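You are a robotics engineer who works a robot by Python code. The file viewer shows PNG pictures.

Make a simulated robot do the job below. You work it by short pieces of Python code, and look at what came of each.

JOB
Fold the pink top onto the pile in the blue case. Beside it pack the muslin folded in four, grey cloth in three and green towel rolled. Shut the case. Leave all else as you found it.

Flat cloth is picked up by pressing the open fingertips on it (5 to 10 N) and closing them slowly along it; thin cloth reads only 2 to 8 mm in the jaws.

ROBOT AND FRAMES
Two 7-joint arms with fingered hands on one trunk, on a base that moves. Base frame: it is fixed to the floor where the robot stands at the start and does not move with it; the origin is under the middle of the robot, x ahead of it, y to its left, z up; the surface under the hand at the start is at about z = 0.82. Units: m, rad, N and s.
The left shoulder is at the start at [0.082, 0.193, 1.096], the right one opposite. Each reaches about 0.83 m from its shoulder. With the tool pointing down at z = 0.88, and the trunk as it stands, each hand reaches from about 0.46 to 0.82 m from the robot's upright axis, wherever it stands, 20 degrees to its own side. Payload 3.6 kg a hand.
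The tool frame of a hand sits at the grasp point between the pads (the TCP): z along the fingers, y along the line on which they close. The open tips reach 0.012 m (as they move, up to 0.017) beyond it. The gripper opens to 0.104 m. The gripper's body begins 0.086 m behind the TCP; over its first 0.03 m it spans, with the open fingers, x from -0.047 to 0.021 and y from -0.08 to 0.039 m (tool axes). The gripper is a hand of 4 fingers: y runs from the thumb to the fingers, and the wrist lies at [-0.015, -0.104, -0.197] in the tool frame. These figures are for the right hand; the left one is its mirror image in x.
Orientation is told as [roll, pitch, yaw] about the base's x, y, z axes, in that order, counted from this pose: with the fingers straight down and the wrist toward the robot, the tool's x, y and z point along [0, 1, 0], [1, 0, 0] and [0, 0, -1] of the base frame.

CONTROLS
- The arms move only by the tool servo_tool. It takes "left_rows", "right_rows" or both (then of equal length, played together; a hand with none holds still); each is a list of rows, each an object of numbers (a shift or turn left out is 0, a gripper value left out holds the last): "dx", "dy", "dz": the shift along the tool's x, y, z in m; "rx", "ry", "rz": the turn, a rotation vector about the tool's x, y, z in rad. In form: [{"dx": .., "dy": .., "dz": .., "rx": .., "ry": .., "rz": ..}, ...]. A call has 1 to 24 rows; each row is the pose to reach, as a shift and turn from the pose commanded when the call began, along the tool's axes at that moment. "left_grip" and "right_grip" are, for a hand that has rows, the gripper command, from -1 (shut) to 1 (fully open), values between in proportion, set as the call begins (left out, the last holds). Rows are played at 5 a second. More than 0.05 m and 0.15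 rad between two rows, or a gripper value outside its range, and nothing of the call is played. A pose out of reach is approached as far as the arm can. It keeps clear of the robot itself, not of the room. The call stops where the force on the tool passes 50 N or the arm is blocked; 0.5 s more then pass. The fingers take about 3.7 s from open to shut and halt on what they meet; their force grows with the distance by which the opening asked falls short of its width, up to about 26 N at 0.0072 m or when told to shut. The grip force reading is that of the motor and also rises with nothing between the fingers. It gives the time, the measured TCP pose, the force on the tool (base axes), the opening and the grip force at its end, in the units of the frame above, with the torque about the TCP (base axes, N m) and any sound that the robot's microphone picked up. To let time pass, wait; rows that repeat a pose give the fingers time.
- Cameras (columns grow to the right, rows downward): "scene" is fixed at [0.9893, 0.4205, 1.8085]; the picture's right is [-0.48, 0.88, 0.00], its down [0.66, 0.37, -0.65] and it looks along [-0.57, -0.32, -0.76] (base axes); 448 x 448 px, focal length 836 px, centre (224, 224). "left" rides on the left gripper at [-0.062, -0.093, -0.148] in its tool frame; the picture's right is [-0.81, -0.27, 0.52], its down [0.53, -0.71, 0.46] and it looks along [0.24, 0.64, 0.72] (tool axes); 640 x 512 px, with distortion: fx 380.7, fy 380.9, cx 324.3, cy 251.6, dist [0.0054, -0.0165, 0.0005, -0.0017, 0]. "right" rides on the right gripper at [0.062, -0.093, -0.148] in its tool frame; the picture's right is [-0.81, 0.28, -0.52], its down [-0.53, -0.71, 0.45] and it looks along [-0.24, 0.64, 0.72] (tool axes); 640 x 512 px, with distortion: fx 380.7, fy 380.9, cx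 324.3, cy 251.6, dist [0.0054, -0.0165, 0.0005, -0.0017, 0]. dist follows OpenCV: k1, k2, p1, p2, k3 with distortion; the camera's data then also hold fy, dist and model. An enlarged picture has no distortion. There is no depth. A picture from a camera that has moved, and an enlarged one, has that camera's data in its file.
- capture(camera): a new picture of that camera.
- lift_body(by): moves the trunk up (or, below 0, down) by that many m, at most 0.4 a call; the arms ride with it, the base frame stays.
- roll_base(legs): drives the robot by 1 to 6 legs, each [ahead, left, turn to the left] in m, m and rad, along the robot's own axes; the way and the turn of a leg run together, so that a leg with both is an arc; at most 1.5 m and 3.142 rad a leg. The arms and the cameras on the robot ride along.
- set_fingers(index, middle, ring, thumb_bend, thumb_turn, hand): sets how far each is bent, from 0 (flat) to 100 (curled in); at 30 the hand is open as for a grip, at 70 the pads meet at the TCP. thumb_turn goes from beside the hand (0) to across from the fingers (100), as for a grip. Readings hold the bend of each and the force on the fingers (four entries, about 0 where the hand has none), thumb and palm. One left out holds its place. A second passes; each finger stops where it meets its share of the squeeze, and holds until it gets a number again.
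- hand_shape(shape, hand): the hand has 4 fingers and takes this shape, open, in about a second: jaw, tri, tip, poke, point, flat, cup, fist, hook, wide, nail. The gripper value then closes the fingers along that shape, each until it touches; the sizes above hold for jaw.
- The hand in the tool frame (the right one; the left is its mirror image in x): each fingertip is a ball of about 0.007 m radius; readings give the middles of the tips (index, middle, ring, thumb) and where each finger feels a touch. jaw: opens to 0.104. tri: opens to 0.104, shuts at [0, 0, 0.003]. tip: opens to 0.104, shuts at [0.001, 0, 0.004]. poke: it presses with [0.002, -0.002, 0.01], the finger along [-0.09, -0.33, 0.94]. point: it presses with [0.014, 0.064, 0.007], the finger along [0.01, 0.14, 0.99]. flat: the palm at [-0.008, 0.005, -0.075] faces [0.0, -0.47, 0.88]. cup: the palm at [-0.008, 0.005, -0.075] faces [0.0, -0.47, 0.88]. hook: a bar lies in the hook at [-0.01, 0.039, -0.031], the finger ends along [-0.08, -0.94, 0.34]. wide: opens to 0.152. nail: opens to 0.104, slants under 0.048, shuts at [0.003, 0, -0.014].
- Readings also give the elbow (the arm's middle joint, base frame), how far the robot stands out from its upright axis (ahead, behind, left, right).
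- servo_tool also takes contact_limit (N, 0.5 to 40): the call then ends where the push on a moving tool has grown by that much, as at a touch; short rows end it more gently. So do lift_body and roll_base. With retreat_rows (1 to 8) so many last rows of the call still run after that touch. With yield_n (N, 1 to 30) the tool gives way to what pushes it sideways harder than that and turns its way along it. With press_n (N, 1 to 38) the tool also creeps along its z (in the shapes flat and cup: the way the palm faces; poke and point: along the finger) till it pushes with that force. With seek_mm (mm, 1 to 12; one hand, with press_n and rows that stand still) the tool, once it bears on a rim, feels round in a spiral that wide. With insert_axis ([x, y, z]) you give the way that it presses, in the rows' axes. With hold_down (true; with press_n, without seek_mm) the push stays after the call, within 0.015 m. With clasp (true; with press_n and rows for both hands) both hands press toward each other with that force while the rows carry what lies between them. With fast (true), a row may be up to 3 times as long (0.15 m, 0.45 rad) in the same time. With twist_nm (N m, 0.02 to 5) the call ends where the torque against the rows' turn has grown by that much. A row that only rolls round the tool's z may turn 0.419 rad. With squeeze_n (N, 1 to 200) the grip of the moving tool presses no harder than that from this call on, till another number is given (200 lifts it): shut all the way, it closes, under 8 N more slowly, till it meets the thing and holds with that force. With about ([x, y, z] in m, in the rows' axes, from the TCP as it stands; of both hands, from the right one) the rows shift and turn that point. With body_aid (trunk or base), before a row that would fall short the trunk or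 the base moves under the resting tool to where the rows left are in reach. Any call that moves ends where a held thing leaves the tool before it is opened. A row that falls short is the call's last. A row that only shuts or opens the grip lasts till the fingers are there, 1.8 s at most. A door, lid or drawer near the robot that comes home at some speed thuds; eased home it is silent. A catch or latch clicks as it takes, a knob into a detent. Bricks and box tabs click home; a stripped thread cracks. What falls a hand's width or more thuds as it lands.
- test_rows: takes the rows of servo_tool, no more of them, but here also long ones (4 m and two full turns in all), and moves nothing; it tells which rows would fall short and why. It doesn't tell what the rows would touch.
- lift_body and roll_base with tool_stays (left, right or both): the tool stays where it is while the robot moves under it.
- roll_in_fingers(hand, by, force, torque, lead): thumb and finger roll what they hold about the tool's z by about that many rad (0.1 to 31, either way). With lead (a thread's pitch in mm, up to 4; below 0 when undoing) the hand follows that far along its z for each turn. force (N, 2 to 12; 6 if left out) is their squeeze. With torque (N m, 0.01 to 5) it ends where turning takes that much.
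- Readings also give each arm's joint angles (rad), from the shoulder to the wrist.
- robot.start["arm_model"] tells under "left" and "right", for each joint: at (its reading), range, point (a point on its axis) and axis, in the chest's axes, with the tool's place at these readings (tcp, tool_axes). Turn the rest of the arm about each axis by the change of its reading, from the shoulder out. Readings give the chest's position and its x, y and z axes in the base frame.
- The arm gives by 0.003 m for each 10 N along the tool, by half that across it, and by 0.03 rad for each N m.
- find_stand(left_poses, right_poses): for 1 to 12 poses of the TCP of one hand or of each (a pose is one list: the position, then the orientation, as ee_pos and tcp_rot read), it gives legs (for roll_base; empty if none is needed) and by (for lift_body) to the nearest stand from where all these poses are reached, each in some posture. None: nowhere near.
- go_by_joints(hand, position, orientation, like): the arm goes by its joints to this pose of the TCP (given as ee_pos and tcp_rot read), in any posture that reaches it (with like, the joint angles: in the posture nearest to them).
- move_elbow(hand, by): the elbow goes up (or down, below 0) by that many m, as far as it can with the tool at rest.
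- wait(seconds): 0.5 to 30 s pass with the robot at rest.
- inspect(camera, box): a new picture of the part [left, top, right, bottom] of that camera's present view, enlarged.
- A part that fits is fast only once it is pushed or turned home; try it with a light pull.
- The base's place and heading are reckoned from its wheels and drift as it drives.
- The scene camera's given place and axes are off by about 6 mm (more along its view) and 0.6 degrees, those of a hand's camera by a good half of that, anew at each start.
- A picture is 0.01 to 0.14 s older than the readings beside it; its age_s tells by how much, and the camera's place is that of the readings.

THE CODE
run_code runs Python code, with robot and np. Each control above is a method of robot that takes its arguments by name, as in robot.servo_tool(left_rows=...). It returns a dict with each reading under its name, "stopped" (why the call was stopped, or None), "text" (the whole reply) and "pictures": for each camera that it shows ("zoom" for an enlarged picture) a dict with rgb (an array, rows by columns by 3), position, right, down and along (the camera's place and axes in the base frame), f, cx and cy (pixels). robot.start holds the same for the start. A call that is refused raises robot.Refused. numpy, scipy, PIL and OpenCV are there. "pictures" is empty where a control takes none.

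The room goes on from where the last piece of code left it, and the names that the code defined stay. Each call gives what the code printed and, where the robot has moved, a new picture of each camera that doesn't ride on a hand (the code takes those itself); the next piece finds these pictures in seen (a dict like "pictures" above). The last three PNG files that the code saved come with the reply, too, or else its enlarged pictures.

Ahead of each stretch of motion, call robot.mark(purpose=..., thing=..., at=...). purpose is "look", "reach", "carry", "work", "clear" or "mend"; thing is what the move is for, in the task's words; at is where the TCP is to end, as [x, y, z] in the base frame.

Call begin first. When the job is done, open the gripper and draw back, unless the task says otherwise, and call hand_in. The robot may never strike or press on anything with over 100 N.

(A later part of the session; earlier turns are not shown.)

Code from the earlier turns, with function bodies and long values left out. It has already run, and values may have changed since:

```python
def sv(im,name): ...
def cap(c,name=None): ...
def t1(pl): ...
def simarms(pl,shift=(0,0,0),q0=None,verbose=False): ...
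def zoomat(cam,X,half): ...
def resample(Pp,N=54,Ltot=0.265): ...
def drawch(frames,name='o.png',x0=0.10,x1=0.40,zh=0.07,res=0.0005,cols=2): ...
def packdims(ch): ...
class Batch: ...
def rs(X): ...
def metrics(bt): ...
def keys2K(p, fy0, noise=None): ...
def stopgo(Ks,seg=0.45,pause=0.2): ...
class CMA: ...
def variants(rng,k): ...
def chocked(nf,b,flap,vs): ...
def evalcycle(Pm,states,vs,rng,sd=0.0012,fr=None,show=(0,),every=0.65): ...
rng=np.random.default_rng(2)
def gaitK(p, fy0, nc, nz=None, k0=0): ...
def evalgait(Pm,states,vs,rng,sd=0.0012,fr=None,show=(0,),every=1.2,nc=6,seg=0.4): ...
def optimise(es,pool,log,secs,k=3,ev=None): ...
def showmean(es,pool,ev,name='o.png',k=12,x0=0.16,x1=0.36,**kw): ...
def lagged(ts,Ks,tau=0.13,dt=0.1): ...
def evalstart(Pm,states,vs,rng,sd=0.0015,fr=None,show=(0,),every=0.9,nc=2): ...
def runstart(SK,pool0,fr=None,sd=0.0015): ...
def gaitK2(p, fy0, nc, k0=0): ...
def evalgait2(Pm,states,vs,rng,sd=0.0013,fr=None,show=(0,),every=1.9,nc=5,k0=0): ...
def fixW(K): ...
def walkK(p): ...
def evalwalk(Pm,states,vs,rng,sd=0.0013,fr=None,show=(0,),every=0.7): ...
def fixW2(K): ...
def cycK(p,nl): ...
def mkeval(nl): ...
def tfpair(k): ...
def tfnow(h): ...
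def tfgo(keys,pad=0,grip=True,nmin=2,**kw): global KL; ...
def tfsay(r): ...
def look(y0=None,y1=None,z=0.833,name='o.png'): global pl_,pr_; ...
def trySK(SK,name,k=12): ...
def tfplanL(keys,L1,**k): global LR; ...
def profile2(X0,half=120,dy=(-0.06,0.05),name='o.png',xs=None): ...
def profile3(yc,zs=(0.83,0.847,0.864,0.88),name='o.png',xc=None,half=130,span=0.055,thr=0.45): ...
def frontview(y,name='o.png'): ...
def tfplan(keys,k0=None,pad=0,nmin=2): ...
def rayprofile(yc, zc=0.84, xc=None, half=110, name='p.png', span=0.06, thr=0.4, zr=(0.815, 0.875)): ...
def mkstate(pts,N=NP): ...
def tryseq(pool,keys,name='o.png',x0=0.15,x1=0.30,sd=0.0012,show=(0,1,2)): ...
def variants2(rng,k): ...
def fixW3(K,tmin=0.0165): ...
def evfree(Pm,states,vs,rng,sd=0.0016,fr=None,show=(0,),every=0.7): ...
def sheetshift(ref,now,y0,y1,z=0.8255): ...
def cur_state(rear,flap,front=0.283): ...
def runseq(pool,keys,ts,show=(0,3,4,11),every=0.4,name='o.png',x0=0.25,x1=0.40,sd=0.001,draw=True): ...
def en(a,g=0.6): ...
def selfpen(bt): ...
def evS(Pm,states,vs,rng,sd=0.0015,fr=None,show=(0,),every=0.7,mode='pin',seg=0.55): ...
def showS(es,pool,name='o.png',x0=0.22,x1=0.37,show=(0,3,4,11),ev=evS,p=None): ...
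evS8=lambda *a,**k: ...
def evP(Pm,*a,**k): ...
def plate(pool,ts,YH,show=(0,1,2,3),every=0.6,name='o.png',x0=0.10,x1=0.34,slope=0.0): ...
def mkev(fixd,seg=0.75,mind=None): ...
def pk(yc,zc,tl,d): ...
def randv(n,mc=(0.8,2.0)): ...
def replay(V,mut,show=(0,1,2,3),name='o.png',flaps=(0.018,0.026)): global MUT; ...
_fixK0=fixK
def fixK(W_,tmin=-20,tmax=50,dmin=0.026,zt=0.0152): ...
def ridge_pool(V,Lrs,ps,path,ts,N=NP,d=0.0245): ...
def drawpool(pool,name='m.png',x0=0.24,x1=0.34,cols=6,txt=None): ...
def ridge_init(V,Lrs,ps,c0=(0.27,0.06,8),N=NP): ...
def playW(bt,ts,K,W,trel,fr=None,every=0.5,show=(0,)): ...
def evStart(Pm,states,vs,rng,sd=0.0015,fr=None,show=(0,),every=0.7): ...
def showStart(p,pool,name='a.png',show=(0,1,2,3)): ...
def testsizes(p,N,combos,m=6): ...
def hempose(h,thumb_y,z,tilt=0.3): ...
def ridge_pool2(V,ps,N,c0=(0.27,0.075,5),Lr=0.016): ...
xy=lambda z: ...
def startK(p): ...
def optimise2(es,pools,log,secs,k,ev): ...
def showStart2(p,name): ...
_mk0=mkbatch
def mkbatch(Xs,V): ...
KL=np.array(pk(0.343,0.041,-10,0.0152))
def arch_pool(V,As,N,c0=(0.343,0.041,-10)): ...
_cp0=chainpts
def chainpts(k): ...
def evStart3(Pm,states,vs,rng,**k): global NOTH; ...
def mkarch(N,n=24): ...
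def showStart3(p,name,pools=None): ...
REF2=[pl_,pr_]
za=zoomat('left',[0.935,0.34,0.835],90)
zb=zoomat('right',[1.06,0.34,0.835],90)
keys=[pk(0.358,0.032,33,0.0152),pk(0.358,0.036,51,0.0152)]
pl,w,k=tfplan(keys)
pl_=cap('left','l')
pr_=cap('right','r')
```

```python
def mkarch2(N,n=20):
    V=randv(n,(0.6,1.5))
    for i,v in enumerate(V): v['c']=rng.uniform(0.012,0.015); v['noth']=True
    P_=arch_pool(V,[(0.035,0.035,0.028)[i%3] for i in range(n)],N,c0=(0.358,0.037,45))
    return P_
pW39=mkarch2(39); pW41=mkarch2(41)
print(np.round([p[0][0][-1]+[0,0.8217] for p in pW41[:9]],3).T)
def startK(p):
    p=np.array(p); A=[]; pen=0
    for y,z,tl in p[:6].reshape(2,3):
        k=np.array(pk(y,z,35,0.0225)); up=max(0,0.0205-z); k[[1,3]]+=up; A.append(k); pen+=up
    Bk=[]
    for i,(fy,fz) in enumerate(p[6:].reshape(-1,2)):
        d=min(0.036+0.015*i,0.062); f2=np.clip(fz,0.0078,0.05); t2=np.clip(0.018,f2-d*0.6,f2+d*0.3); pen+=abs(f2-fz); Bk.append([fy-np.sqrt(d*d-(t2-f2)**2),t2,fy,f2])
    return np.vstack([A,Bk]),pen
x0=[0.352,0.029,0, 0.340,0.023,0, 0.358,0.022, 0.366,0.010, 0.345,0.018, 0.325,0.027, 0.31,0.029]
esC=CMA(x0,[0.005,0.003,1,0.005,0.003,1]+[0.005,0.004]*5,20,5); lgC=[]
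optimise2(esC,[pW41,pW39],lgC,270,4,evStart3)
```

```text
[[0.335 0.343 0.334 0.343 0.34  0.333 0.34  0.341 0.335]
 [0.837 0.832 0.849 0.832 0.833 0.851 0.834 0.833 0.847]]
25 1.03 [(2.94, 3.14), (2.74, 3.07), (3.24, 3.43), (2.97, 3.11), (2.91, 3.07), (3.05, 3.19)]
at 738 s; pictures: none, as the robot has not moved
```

```python
optimise2(esC,[pW41,pW39],lgC,270,4,evStart3); showStart3(esC.mean(),'a.png',(pW41,pW39))
```

```text
50 0.58 [(3.32, 3.49), (3.12, 3.36), (3.07, 3.37), (3.1, 3.24), (3.25, 3.29), (3.32, 3.49)]
[ 0.3832  0.0214 -0.5875  0.3601  0.0122  0.0638]
[[0.374  0.0149 0.3924 0.0278]
 [0.3508 0.014  0.3693 0.027 ]
 [0.3287 0.018  0.3632 0.0078]
 [0.3279 0.018  0.378  0.0084]
 [0.2781 0.018  0.3393 0.0078]
 [0.27   0.018  0.3311 0.0078]
 [0.2523 0.018  0.3142 0.0215]]
N [0.89 1.25 0.62 1.04 1.08 0.65 1.04 1.08 0.62 1.35 0.63 0.62 1.1  0.92 0.63 1.04 0.88 0.64 1.34 1.05]
pot [2.47 2.84 1.96 2.69 2.83 2.07 2.7  2.68 1.94 2.95 1.75 2.11 2.69 2.49 2.07 2.69 2.47 2.07 3.02 2.7 ]
N [1.14 0.99 0.63 1.1  1.12 1.02 1.02 1.14 0.63 1.03 1.13 1.02 1.15 1.01 0.62 1.02 1.03 0.63 1.02 1.13]
pot [2.8  2.67 2.16 2.76 2.75 3.06 2.69 2.8  2.12 2.68 2.86 3.05 2.88 2.65 2.08 2.67 2.66 2.15 2.69 2.77]
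at 738 s; pictures: a.png
```

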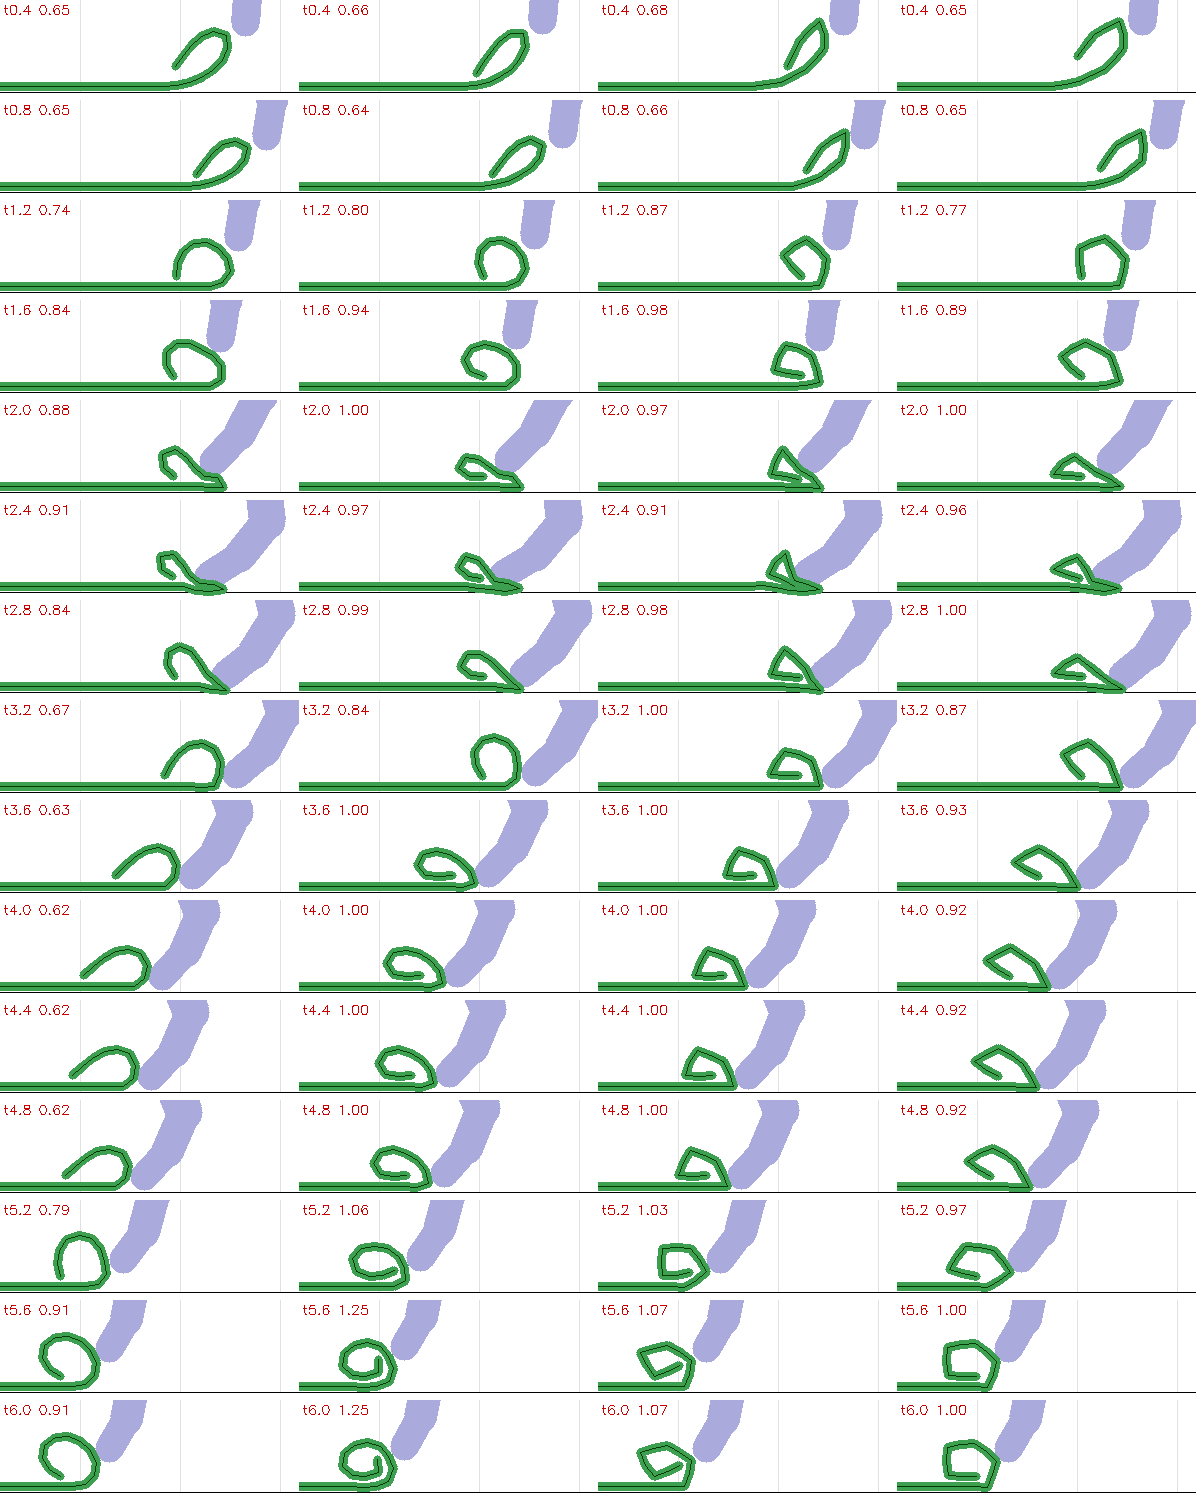

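```python
print(KL,tfnow('left'),tfnow('right'))
REF2=[pl_,pr_]
keys=[pk(0.353,0.029,48,0.0152),pk(0.344,0.0235,46,0.0152),pk(0.334,0.0225,45,0.0152)]
pl,w,k=tfplan(keys); simarms(pl)
robot.mark(purpose='work',thing='green towel',at=[0.9135,0.332,0.847])
r=tfgo(keys,grip=False,pad=1)
pl_=cap('left','l'); pr_=cap('right','r'); sv(np.hstack([en(pl_['rgb'],0.7),en(pr_['rgb'],0.7)]),'raw.png')
frontview(0.322,'c.png')
pts=rayprofile(0.33,zc=0.838,half=110,span=0.04,name='p.png'); print(sheetshift(REF2,[pl_,pr_],0.27,0.30))
```

```text
[0.3532 0.0301 0.3628 0.0419] [0.3548 0.0346 0.3632 0.041 ] [0.353  0.0282 0.3615 0.0394]
   left err 0.000 clear[case,tub,table] [0.033 0.468 0.026] elbow end [ 0.65 -0.05  0.95]
   right err 0.000 clear[case,tub,table] [0.413 0.081 0.026] elbow end [ 1.32 -0.08  0.93]
t=740.1 stop=None
  left [0.3303 0.0221 0.3394 0.0277] tilt 48 F [-0.3, 0.1, -0.2] w 0.0000 gf 26.4
  right [0.3285 0.016  0.3382 0.0262] tilt 48 F [0.0, 1.0, 1.1] w 0.0000 gf 25.5
[(0.26, np.float64(0.0004), np.float64(0.0028)), (0.71, np.float64(0.0), np.float64(-0.0024))]
at 740 s; pictures: scene, raw.png, c.png, p.png
```

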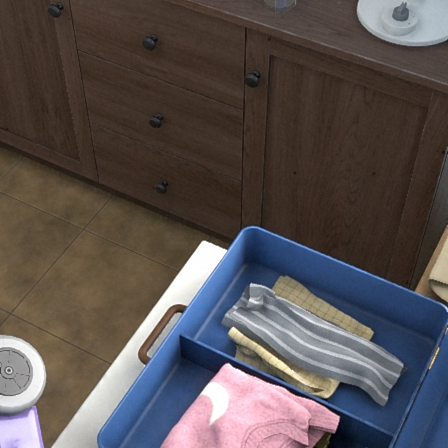

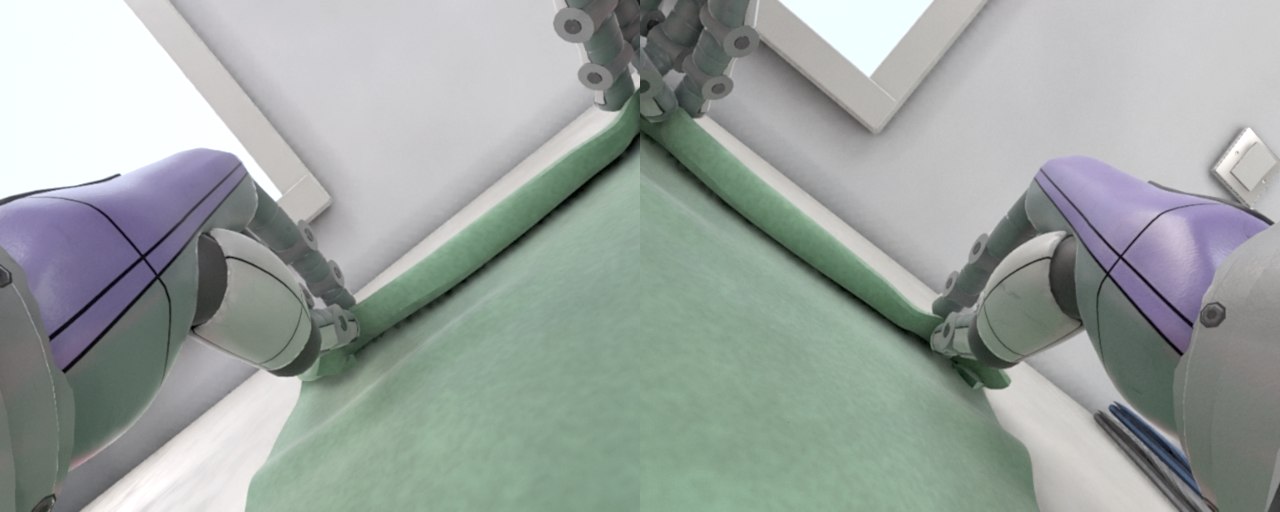

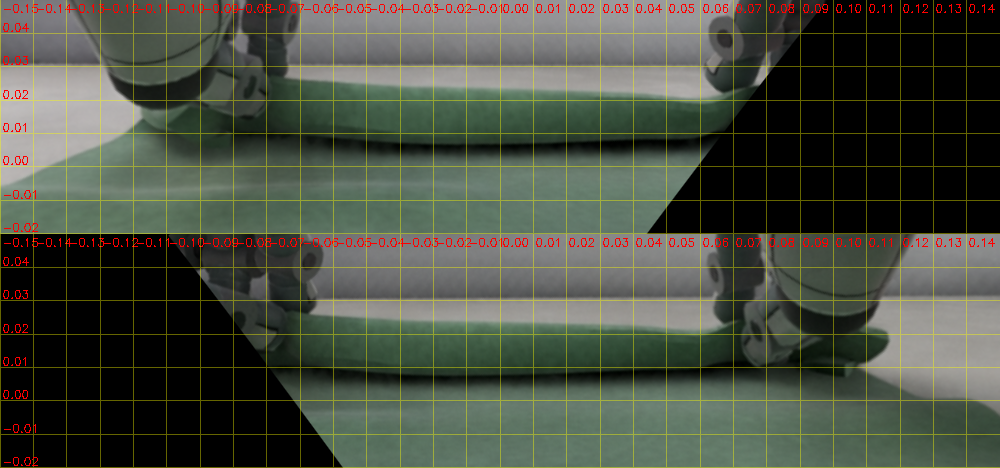

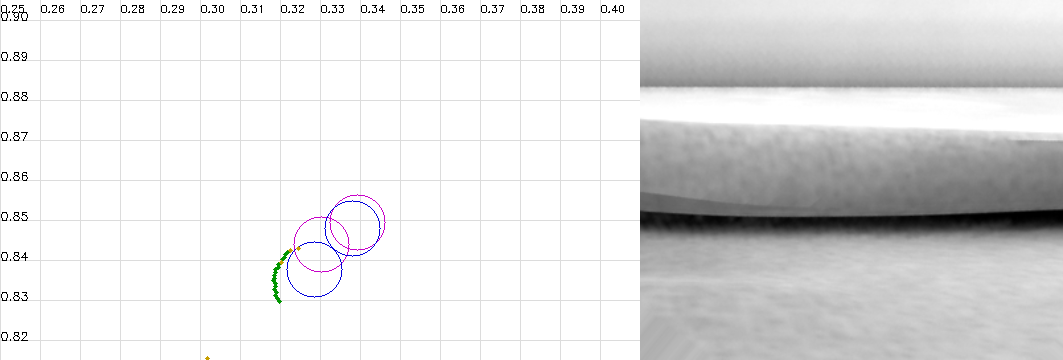

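```python
za=zoomat('left',[0.90,0.328,0.835],70); zb=zoomat('right',[1.095,0.328,0.835],70)
sv(np.hstack([en(za['rgb'],0.55),en(zb['rgb'],0.55)]),'a.png')
za=zoomat('left',[1.05,0.328,0.835],70); zb=zoomat('right',[0.945,0.328,0.835],70)
sv(np.hstack([en(za['rgb'],0.55),en(zb['rgb'],0.55)]),'b.png')
```

```text
at 740 s; pictures: a.png, b.png
```

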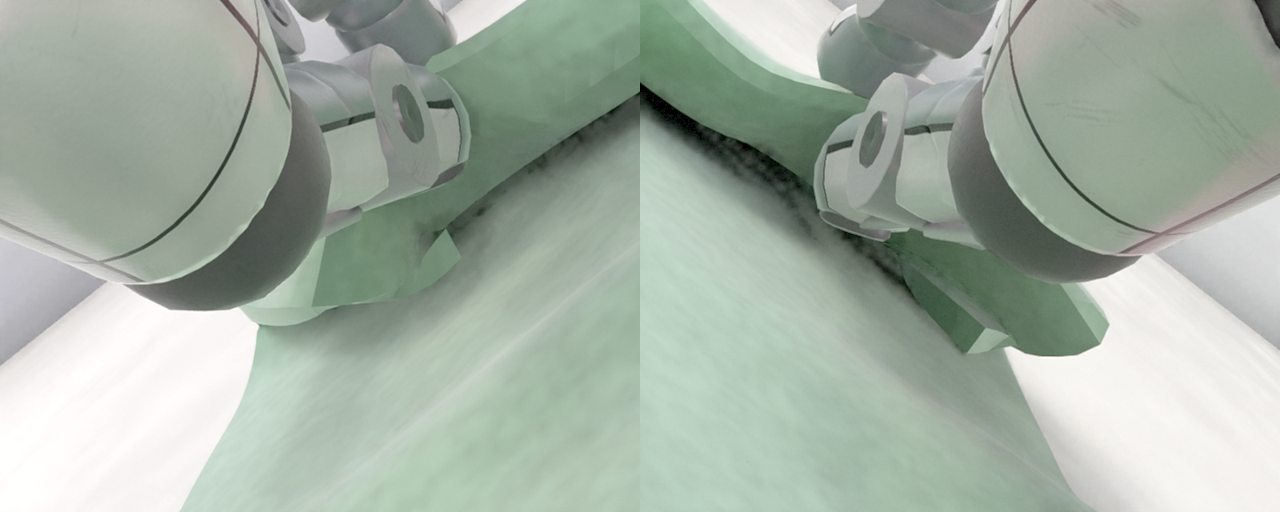

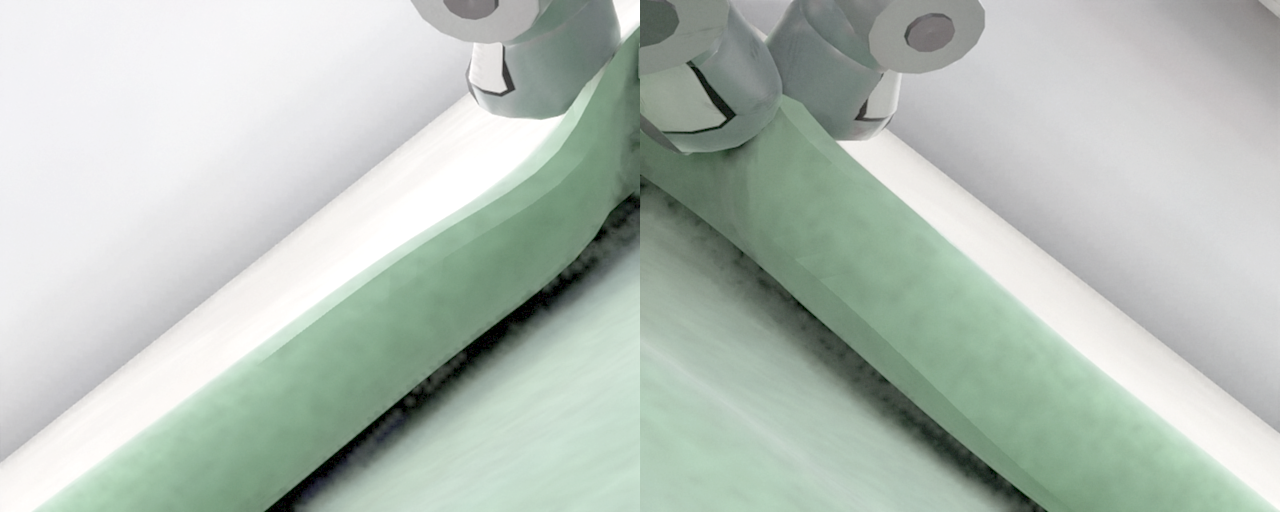

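```python
r=tfgo([pk(0.322,0.0215,42,0.0152),pk(0.3205,0.0205,28,0.0152)],grip=False)
r=tfgo([(0.300,0.0190,0.3285,0.0200)],pad=1)
look(z=0.84,name='a.png')
sv(np.hstack([en(pl_['rgb'],0.8),en(pr_['rgb'],0.8)]),'raw.png')
pts=rayprofile(0.325,0.838)
```

```text
t=741.4 stop=None
  left [0.3161 0.0206 0.3264 0.0231] tilt 31 F [-0.3, 0.1, 0.4] w 0.0000 gf 26.4
  right [0.3137 0.0157 0.326  0.0227] tilt 31 F [-0.1, 1.0, 1.5] w 0.0000 gf 25.9
t=742.9 stop=None
  left [0.2996 0.0195 0.3289 0.0209] tilt 4 F [-0.3, 0.2, -0.1] w 0.0147 gf 0.1
  right [0.2987 0.0191 0.3285 0.0206] tilt 4 F [0.3, 0.9, 1.1] w 0.0143 gf 0.1
at 743 s; pictures: scene, a.png, raw.png, p.png
```

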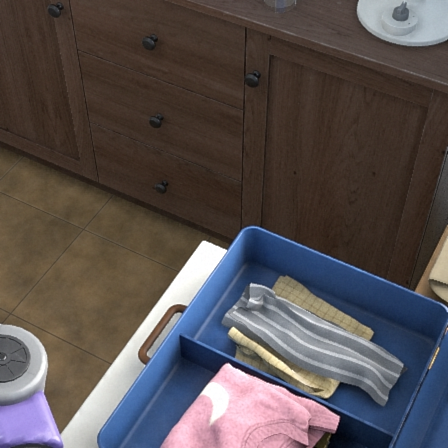

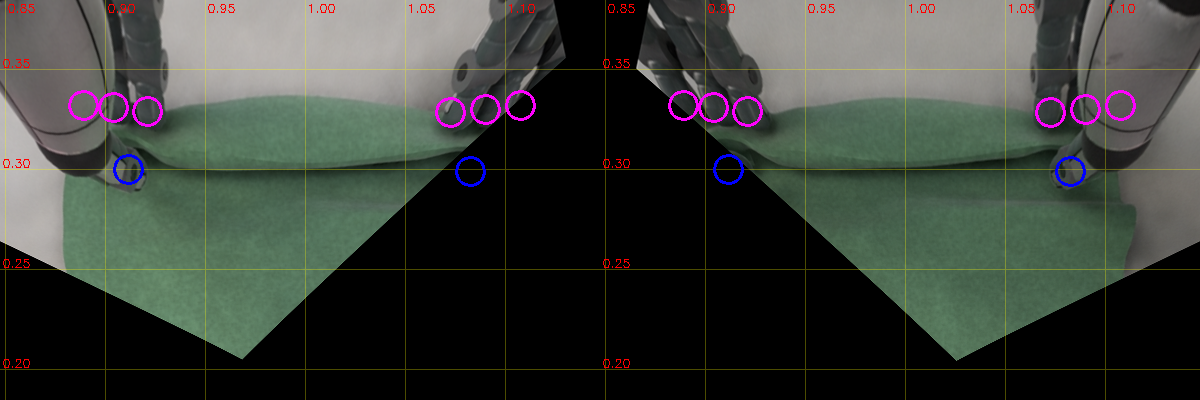

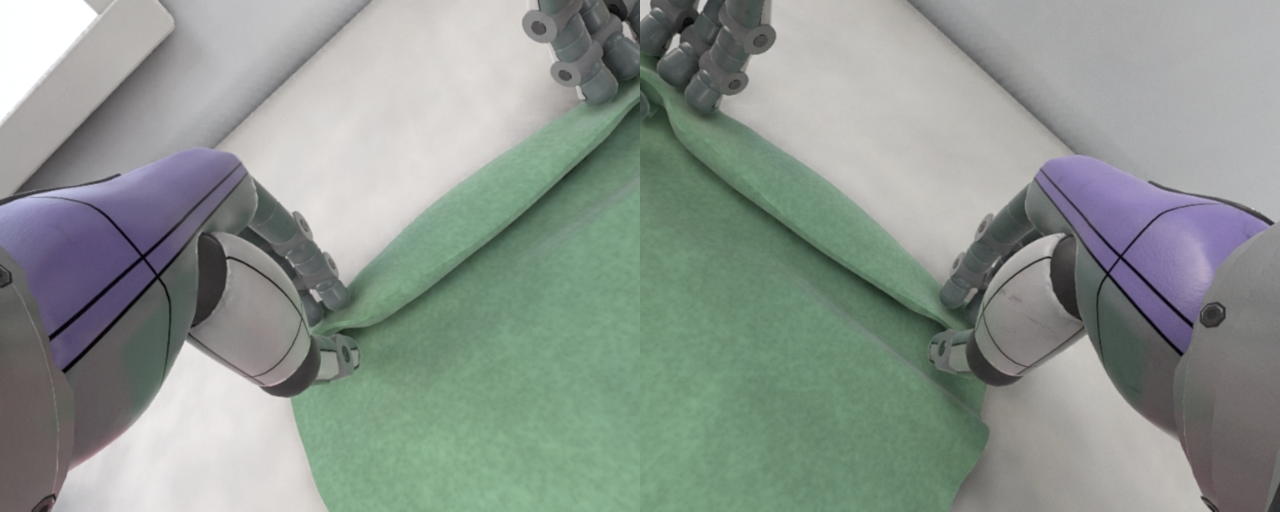

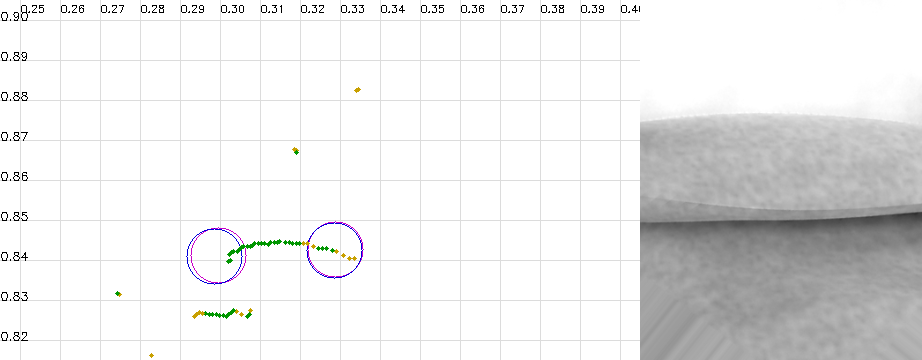

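```python
za=zoomat('left',[0.925,0.315,0.835],75); zb=zoomat('right',[1.07,0.315,0.835],75)
sv(np.hstack([en(za['rgb'],0.6),en(zb['rgb'],0.6)]),'a.png')
za=zoomat('left',[1.055,0.318,0.835],70); zb=zoomat('right',[0.94,0.318,0.835],70)
sv(np.hstack([en(za['rgb'],0.6),en(zb['rgb'],0.6)]),'b.png')
pts=rayprofile(0.305,0.832,xc=1.03,span=0.045)
```

```text
at 743 s; pictures: a.png, b.png, p.png
```

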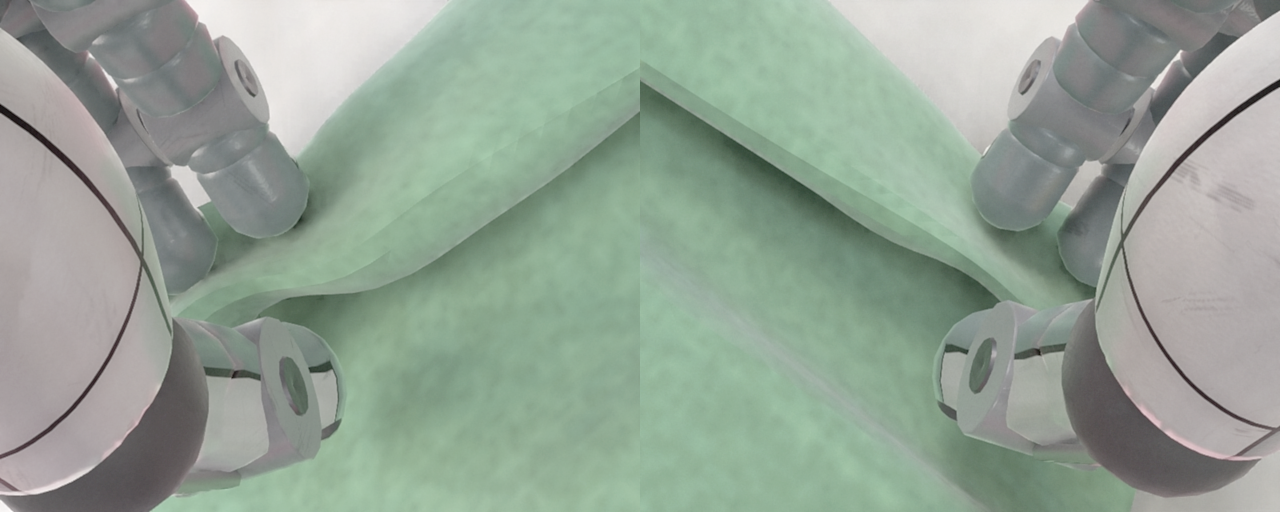

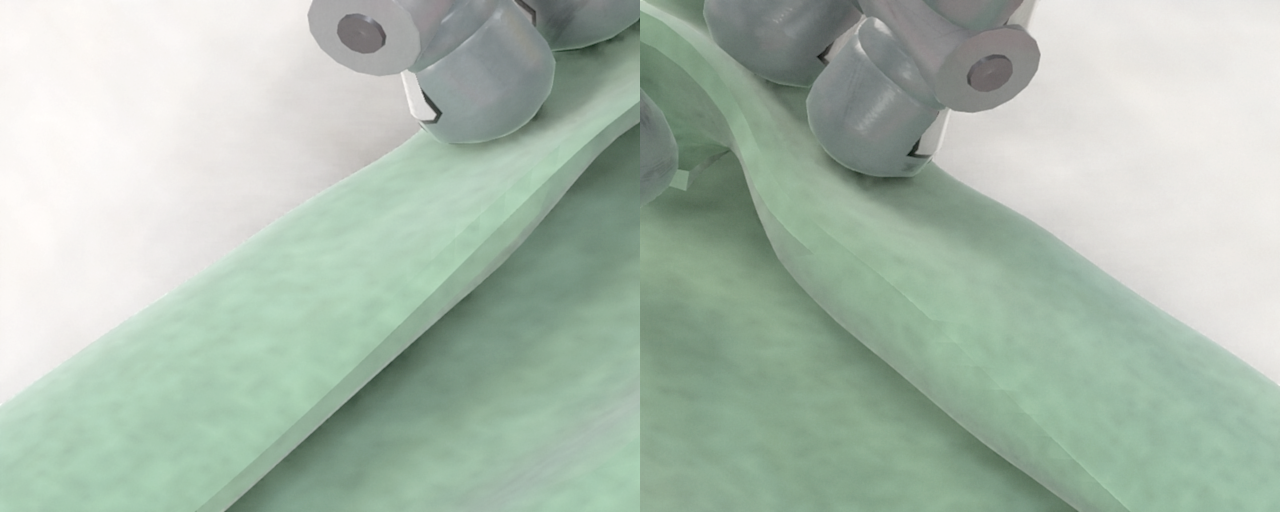

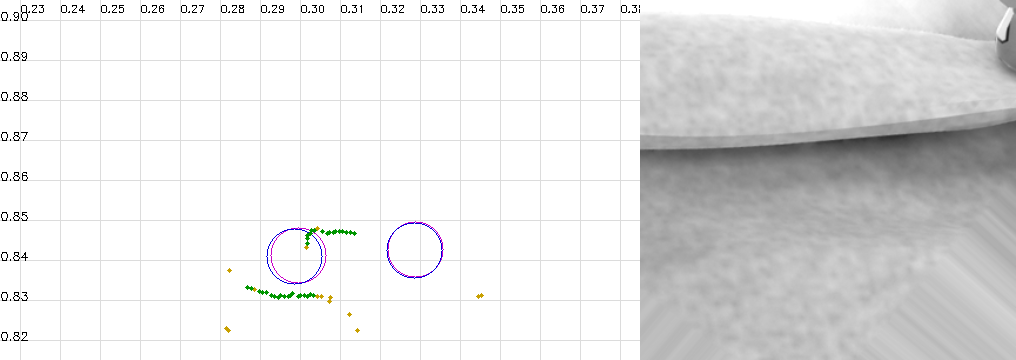

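```python
def mkbatch(Xs,V):
    bt=_mk0(Xs,V)
    if bt.N in (39,31):
        j=np.arange(1,bt.N-1); hinge=((bt.N-1-j)%2==0); bt.B=bt.B*np.where(hinge,0.55,4.0 if bt.N==39 else 7.0)[None,:]
    return bt
def poolnow(N,n=14):
    V=randv(n,(0.6,1.5)); Xs=[]
    for v in V:
        v['c']=rng.uniform(0.0115,0.0145); r_=rng.uniform(0.333,0.339); f_=rng.uniform(0.303,0.307); hl=0.0177 if N==31 else rng.uniform(0.016,0.024)
        hem=f_+np.sqrt(hl**2-0.009**2)
        pts=[(r_-0.4,0.00275),(r_-0.012,0.00275),(r_-0.002,0.006),(r_,0.010),(r_-0.004,0.016),(r_-0.014,0.0185),(f_+0.006,0.0195),(f_,0.0178),(hem,0.0086)]
        Xs.append(resample(pts,N))
    bt=mkbatch(Xs,V); K=np.array([0.292,0.0195,0.3287,0.0207]); bt.play([0,0.08,0.7],np.array([[[0.29,0.0195,0.331,0.030],[0.292,0.0195,0.329,0.0215],K]]*n))
    return [((bt.X(b),K,None),V[b]) for b in range(n) if bt.turns()[b]>0.8]
PN=[poolnow(N) for N in (31,39,45)]; print([len(p) for p in PN])
drawpool(PN[0][:4]+PN[1][:4]+PN[2][:4],x0=0.27,x1=0.37,cols=4)
```

```text
[14, 14, 14]
at 743 s; pictures: m.png
```

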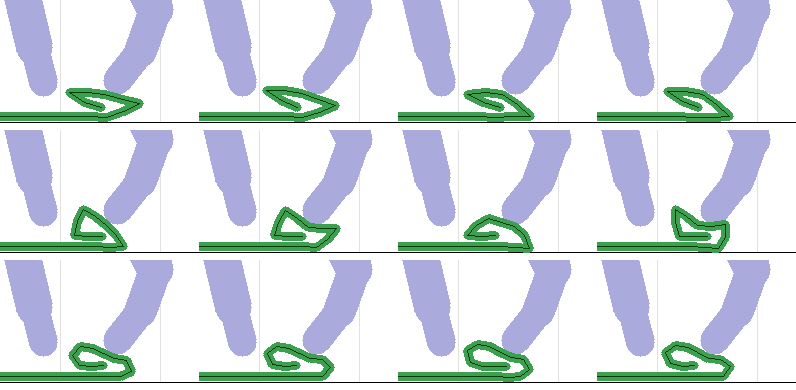

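```python
PN31=poolnow(31,24)
def fixK(W_,tmin=-18,tmax=45,dmin=0.028,zt=0.0160): return _fixK0(W_,tmin,tmax,dmin,zt)
evA=mkev({0:-0.036,1:-0.045,2:-0.045,3:-0.045,4:-0.045},seg=0.6)
x0a=np.array([(0.296,0.018,0.340,0.014),(0.29,0.018,0.345,0.008),(0.27,0.017,0.325,0.014),(0.25,0.017,0.305,0.026),(0.235,0.017,0.29,0.028)]).ravel()
x0b=np.array([(0.285,0.017,0.322,0.019),(0.28,0.018,0.335,0.009),(0.265,0.017,0.315,0.014),(0.25,0.017,0.30,0.026),(0.235,0.017,0.285,0.028)]).ravel()
esA=CMA(x0a,np.tile([0.005,0.002,0.005,0.004],5),24,1); esB=CMA(x0b,np.tile([0.005,0.002,0.005,0.004],5),24,2); lgA=[]; lgB=[]
optimise2(esA,[PN31],lgA,140,6,evA); optimise2(esB,[PN31],lgB,140,6,evA)
```

```text
28 0.71 [(3.48, 3.53), (3.54, 3.64), (3.36, 3.55), (3.41, 3.51), (3.47, 3.56), (3.46, 3.55)]
29 0.59 [(3.46, 3.53), (3.41, 3.55), (3.38, 3.49), (3.47, 3.6), (3.47, 3.56), (3.45, 3.53)]
at 743 s; pictures: none, as the robot has not moved
```

```python
optimise2(esA,[PN31,PN[1]],lgA,135,4,evA); optimise2(esB,[PN31,PN[1]],lgB,135,4,evA)
def showK(p,pools,ev,name,x0=0.22,x1=0.37):
    F=[]; print(np.round(fixK(np.reshape(p,(-1,4)))[0],4))
    for pool in pools:
        fr={}; sc,Mx,bt,Ks=ev([p],[q[0] for q in pool],[q[1] for q in pool],rng,fr=fr,show=(0,2),every=0.4); F+=[fr[0],fr[2]]
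        print('N',np.round(Mx[:,0],2)); print('pot',np.round(Mx[:,1],2),'front',np.round(np.median(Mx[:,2]),3),'rear',np.round(np.median(Mx[:,3]),3))
    drawch([f[i] for i in range(1,len(F[0])-2) for f in F],name,x0=x0,x1=x1,zh=0.05,cols=len(F),res=0.0005)
showK(evA.fx(esA.mean()),[PN31,PN[1]],evA,'a.png'); showK(evA.fx(esB.mean()),[PN31,PN[1]],evA,'b.png')
```

```text
45 0.85 [(3.27, 3.5), (3.48, 3.56), (3.34, 3.44), (3.46, 3.54), (3.36, 3.57), (3.35, 3.48)]
46 0.48 [(3.48, 3.56), (3.28, 3.34), (3.37, 3.4), (3.45, 3.53), (3.46, 3.53), (3.47, 3.51)]
[[0.3089 0.0187 0.3434 0.0086]
 [0.2912 0.0164 0.3407 0.0162]
 [0.2688 0.0173 0.3151 0.0125]
 [0.242  0.0207 0.3051 0.0114]
 [0.235  0.0177 0.2838 0.0263]]
N [1.03 1.08 1.12 1.01 1.03 1.08 1.11 1.01 1.01 1.02 1.03 1.03 1.04 1.01 0.9  1.08 1.09 1.11 1.03 1.03 1.02 0.93 0.92 0.94]
pot [2.58 2.78 2.87 2.52 2.66 2.76 2.86 2.57 2.51 2.55 2.64 2.64 2.63 2.49 2.35 2.75 2.8  2.84 2.58 2.52 2.56 2.38 2.4  2.41] front 0.258 rear 0.286
N [1.13 1.04 1.07 1.05 1.1  1.11 1.04 1.08 1.13 1.13 0.63 1.1  1.09 1.09]
pot [2.78 2.65 2.88 2.63 2.75 2.76 2.56 2.71 2.84 2.78 1.99 2.75 2.75 2.73] front 0.259 rear 0.286
[[0.2876 0.0173 0.3232 0.0223]
 [0.2683 0.0208 0.343  0.0164]
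 [0.2694 0.0201 0.3137 0.0103]
 [0.2471 0.0183 0.3042 0.0164]
 [0.2238 0.0201 0.2884 0.0266]]
N [1.03 1.04 1.04 1.04 1.04 1.04 1.1  1.05 1.03 1.03 1.03 1.08 1.06 1.02 1.05 1.04 1.06 1.07 1.05 1.07 1.06 0.99 1.03 1.02]
pot [2.59 2.66 2.68 2.68 2.67 2.66 2.82 2.71 2.57 2.64 2.64 2.77 2.76 2.52 2.7  2.63 2.76 2.76 2.67 2.78 2.69 2.44 2.57 2.52] front 0.262 rear 0.29
N [1.06 1.01 1.08 1.05 1.09 1.06 1.05 1.05 1.13 1.1  0.63 1.08 1.07 1.04]
pot [2.69 2.63 2.67 2.66 2.68 2.67 2.59 2.65 2.77 2.71 1.98 2.71 2.73 2.65] front 0.263 rear 0.291
at 743 s; pictures: a.png, b.png
```

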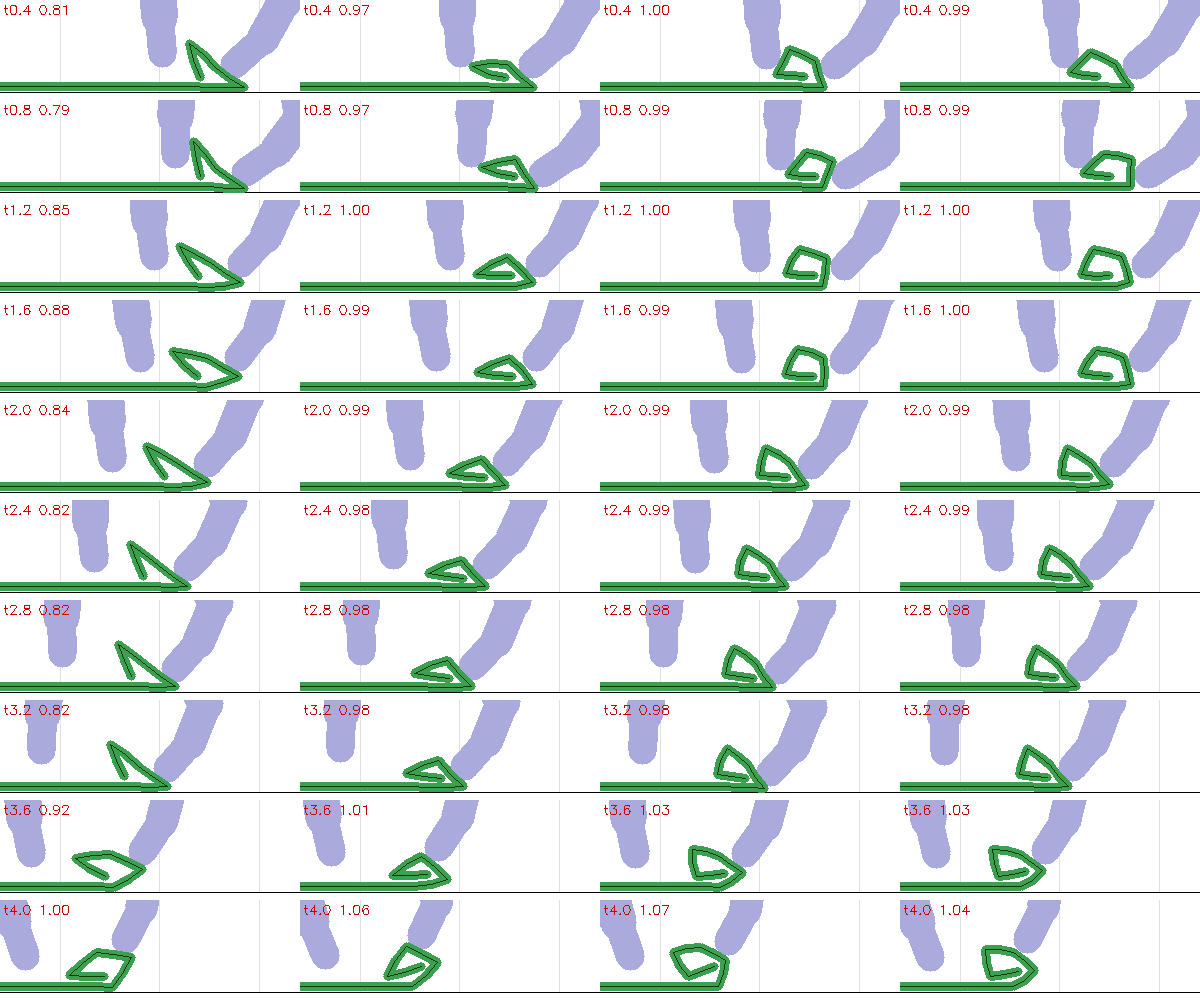

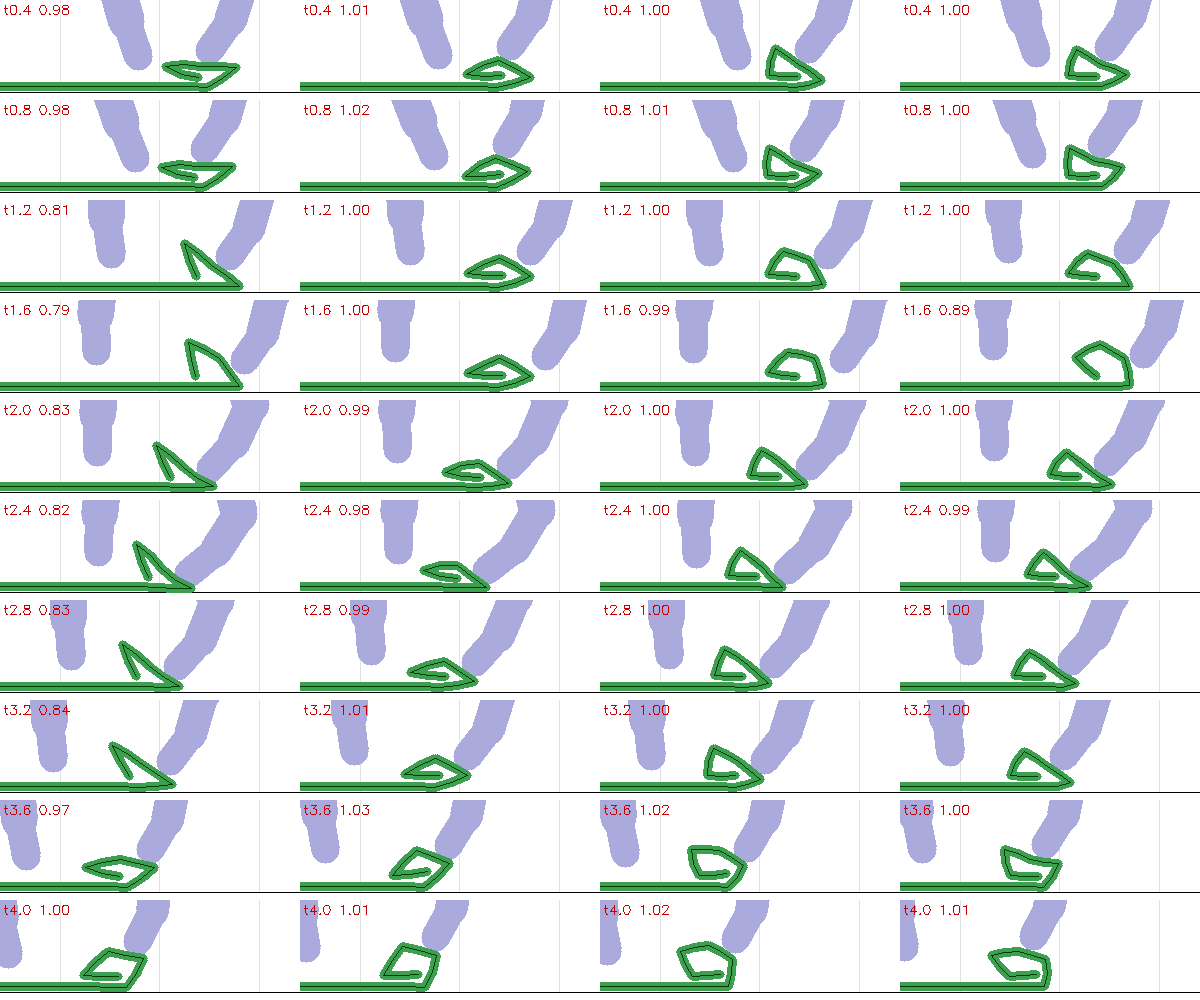

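```python
def playQ(bt,ts,K,tw,trel,mid,fr=None,every=0.5,show=(0,),rz=0.0085):
    ts=np.array(ts); K=np.array(K); n=int(ts[-1]/bt.dt/16); bt.k=0; nxt=0; Wm=None; mid=np.array(mid)
    def at(t):
        j=min(np.searchsorted(ts,t,'right')-1,len(ts)-2); u=(t-ts[j])/(ts[j+1]-ts[j]); k=K[:,j]*(1-u)+K[:,j+1]*u
        c=((k[:,0]+k[:,2])+1j*(k[:,1]+k[:,3]))/2; D=(k[:,2]-k[:,0])+1j*(k[:,3]-k[:,1]); C=_cp0(k)
        if tw<=t: C[mid,4:]+=0.3j
        if tw<=t<trel: C[mid,:4]+=0.3j
        return C,c[:,None],(D/np.abs(D))[:,None]
    for i in range(n+1):
        t=i*16*bt.dt; C,c0,e0=at(t); C1,c1,e1=at(t+16*bt.dt); CV=(C1-C)/(16*bt.dt); CV[np.abs(CV)>2]=0
        if Wm is None and t>=tw:
            Rl=(bt.Z-c0)/e0; dd=np.abs(Rl.real*0.7+1j*Rl.imag); Wm=dd<rz; hin=((bt.N-1-np.arange(bt.N))%2==0)|(bt.N not in (31,39))
            one=np.zeros_like(Wm); one[np.arange(bt.n),(np.abs(Rl-0.003j)+(~hin)*1.0).argmin(1)]=True
            Wm=np.where((mid|(Wm.sum(1)==0))[:,None],one,Wm); Rl=Rl*1
        if fr is not None and (t>=nxt or i==n):
            nxt+=every; tn=bt.turns(); xy=lambda z:np.array([z.real,z.imag])
            for b in show: fr.setdefault(b,[]).append((bt.X(b),[(xy(C[b,a]),xy(C[b,c]),r) for a,c,r in [(0,1,.007),(1,2,.008),(2,3,.009),(4,5,.007),(5,6,.009)]],'t%.1f %.2f'%(t,tn[b])))
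        if i<n:
            on=Wm is not None and t<trel
            if on: w0=(c0+Rl*e0)[Wm]; wv=((c1+Rl*e1)[Wm]-w0)/(16*bt.dt)
            for j in range(16):
                bt.step(C+CV*(j*bt.dt),CV)
                if on: bt.Z[Wm]=w0+wv*(j+1)*bt.dt; bt.V[Wm]=wv
def simQ(pool,keys,iw,irel,name='a.png',show=(0,1,2,3),x0=0.22,x1=0.37,seg=0.6,every=0.8,sd=0.001,mid=None):
    Ks=np.array([np.vstack([K0,np.array(keys)+rng.normal(0,sd,2)[[0,1,0,1]]*[1,0.6,1,0.6],]) for (X,K0,_),v in pool]); Ks=np.concatenate([Ks,Ks[:,-1:]],1)
    ts,KK=stopgo(Ks,seg,0.2); bt=mkbatch([p[0][0] for p in pool],[p[1] for p in pool]); fr={}; mid=[i%2==0 for i in range(len(pool))] if mid is None else mid; t00=bt.Z[:,0].real.copy()
    playQ(bt,*lagged(ts,KK,0.08),(iw+1)*(seg+0.2)-0.02,(irel+1)*(seg+0.2)+0.05,mid,fr,every,show); Mx=metrics(bt)
    print('N',np.round(Mx[:,0],2)); print('pot',np.round(Mx[:,1],2)); print('front %.3f rear %.3f H %.3f tailslid %.3f'%(*np.median(Mx[:,2:5],0),np.median(bt.Z[:,0].real-t00)))
    if name: drawch([fr[b][i] for i in range(len(fr[show[0]])) for b in show],name,x0=x0,x1=x1,zh=0.06,cols=len(show),res=0.0005)
    return bt,Ks
keys=[(0.303,0.031,0.330,0.0205),(0.316,0.021,0.344,0.020),(0.316,0.020,0.349,0.008),(0.316,0.020,0.338,0.011),
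      pk(0.322,0.034,10,0.024),pk(0.298,0.036,40,0.024),pk(0.282,0.026,48,0.024),(0.258,0.018,0.290,0.026)]
simQ(PN31,keys,3,6,every=0.8);
```

```text
N [1.16 1.11 0.98 1.11 0.93 1.09 1.07 1.09 1.3  0.91 1.03 1.12 1.31 0.63 1.06 1.09 1.08 1.08 1.1  1.15 0.94 0.64 1.11 0.97]
pot [2.49 2.38 2.23 2.23 2.07 2.37 2.36 2.36 2.52 1.94 2.53 2.31 2.72 1.75 2.44 2.33 2.39 2.35 2.43 2.48 2.12 1.6  2.37 2.08]
front 0.283 rear 0.318 H 0.017 tailslid 0.003
at 743 s; pictures: a.png
```

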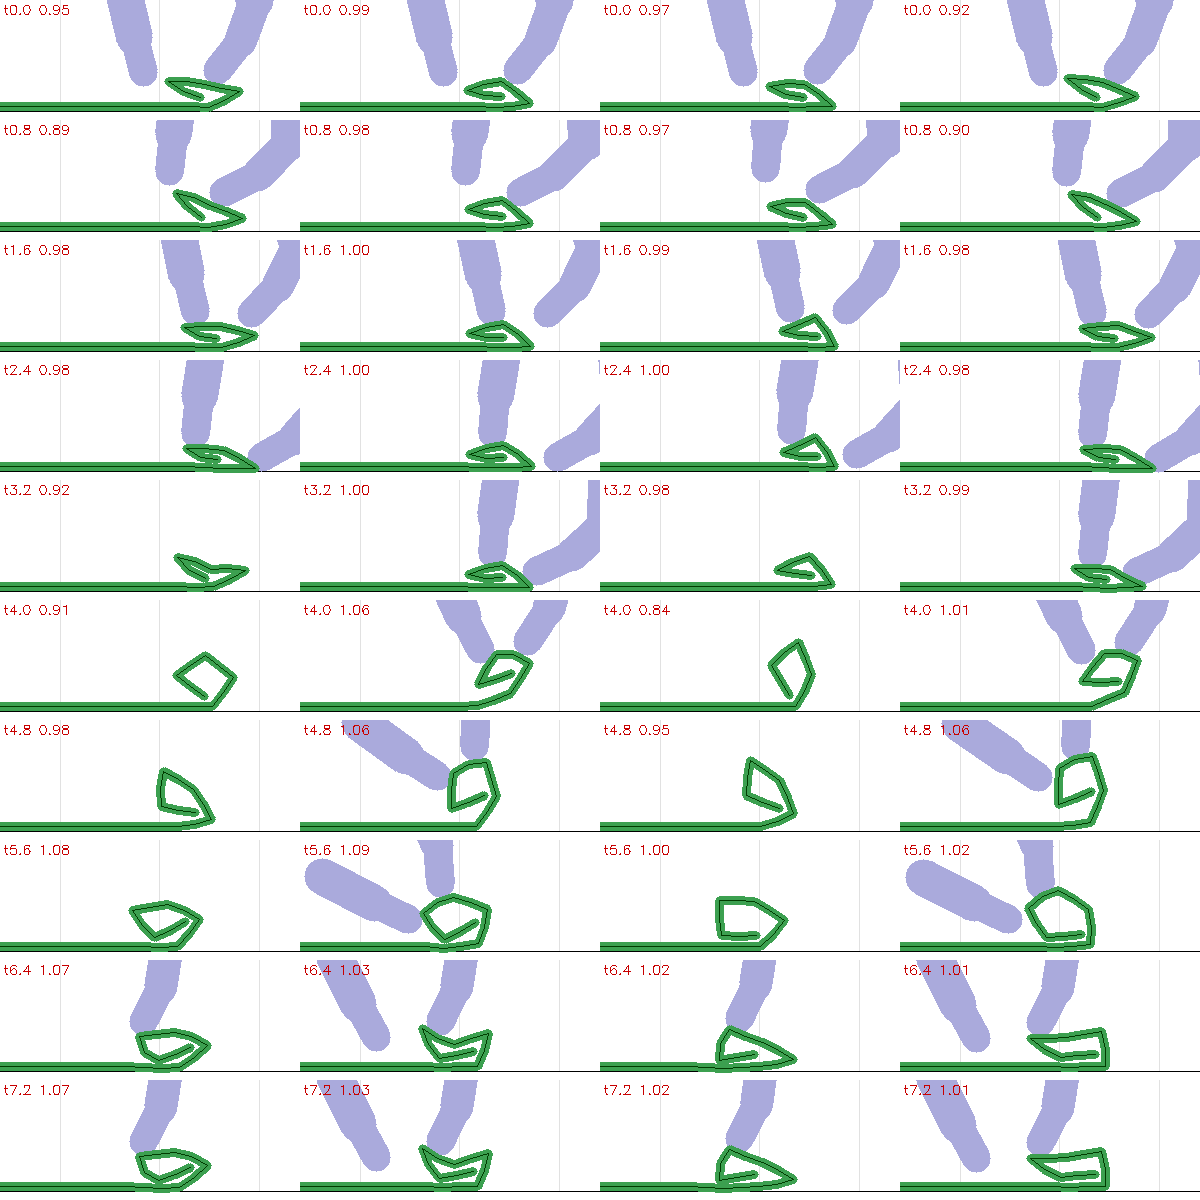

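```python
robot.mark(purpose='work',thing='green towel',at=[0.9135,0.32,0.84])
REF2=[pl_,pr_]
r=tfgo([(0.296,0.021,0.339,0.019),(0.294,0.021,0.353,0.0105)],pad=3,nmin=3)
look(z=0.838,name='a.png')
sv(np.hstack([en(pl_['rgb'],0.8),en(pr_['rgb'],0.8)]),'raw.png')
pts=rayprofile(0.32,0.838); print(sheetshift(REF2,[pl_,pr_],0.235,0.265))
```

```text
t=745.1 stop=None
  left [0.2948 0.0207 0.352  0.011 ] tilt -9 F [0.2, -0.2, 1.6] w 0.0447 gf 0.1
  right [0.2944 0.023  0.3523 0.0122] tilt -9 F [0.7, 0.9, 4.6] w 0.0433 gf 0.1
[(0.85, np.float64(0.0004), np.float64(0.0008)), (0.87, np.float64(0.0008), np.float64(0.0016))]
at 745 s; pictures: scene, a.png, raw.png, p.png
```

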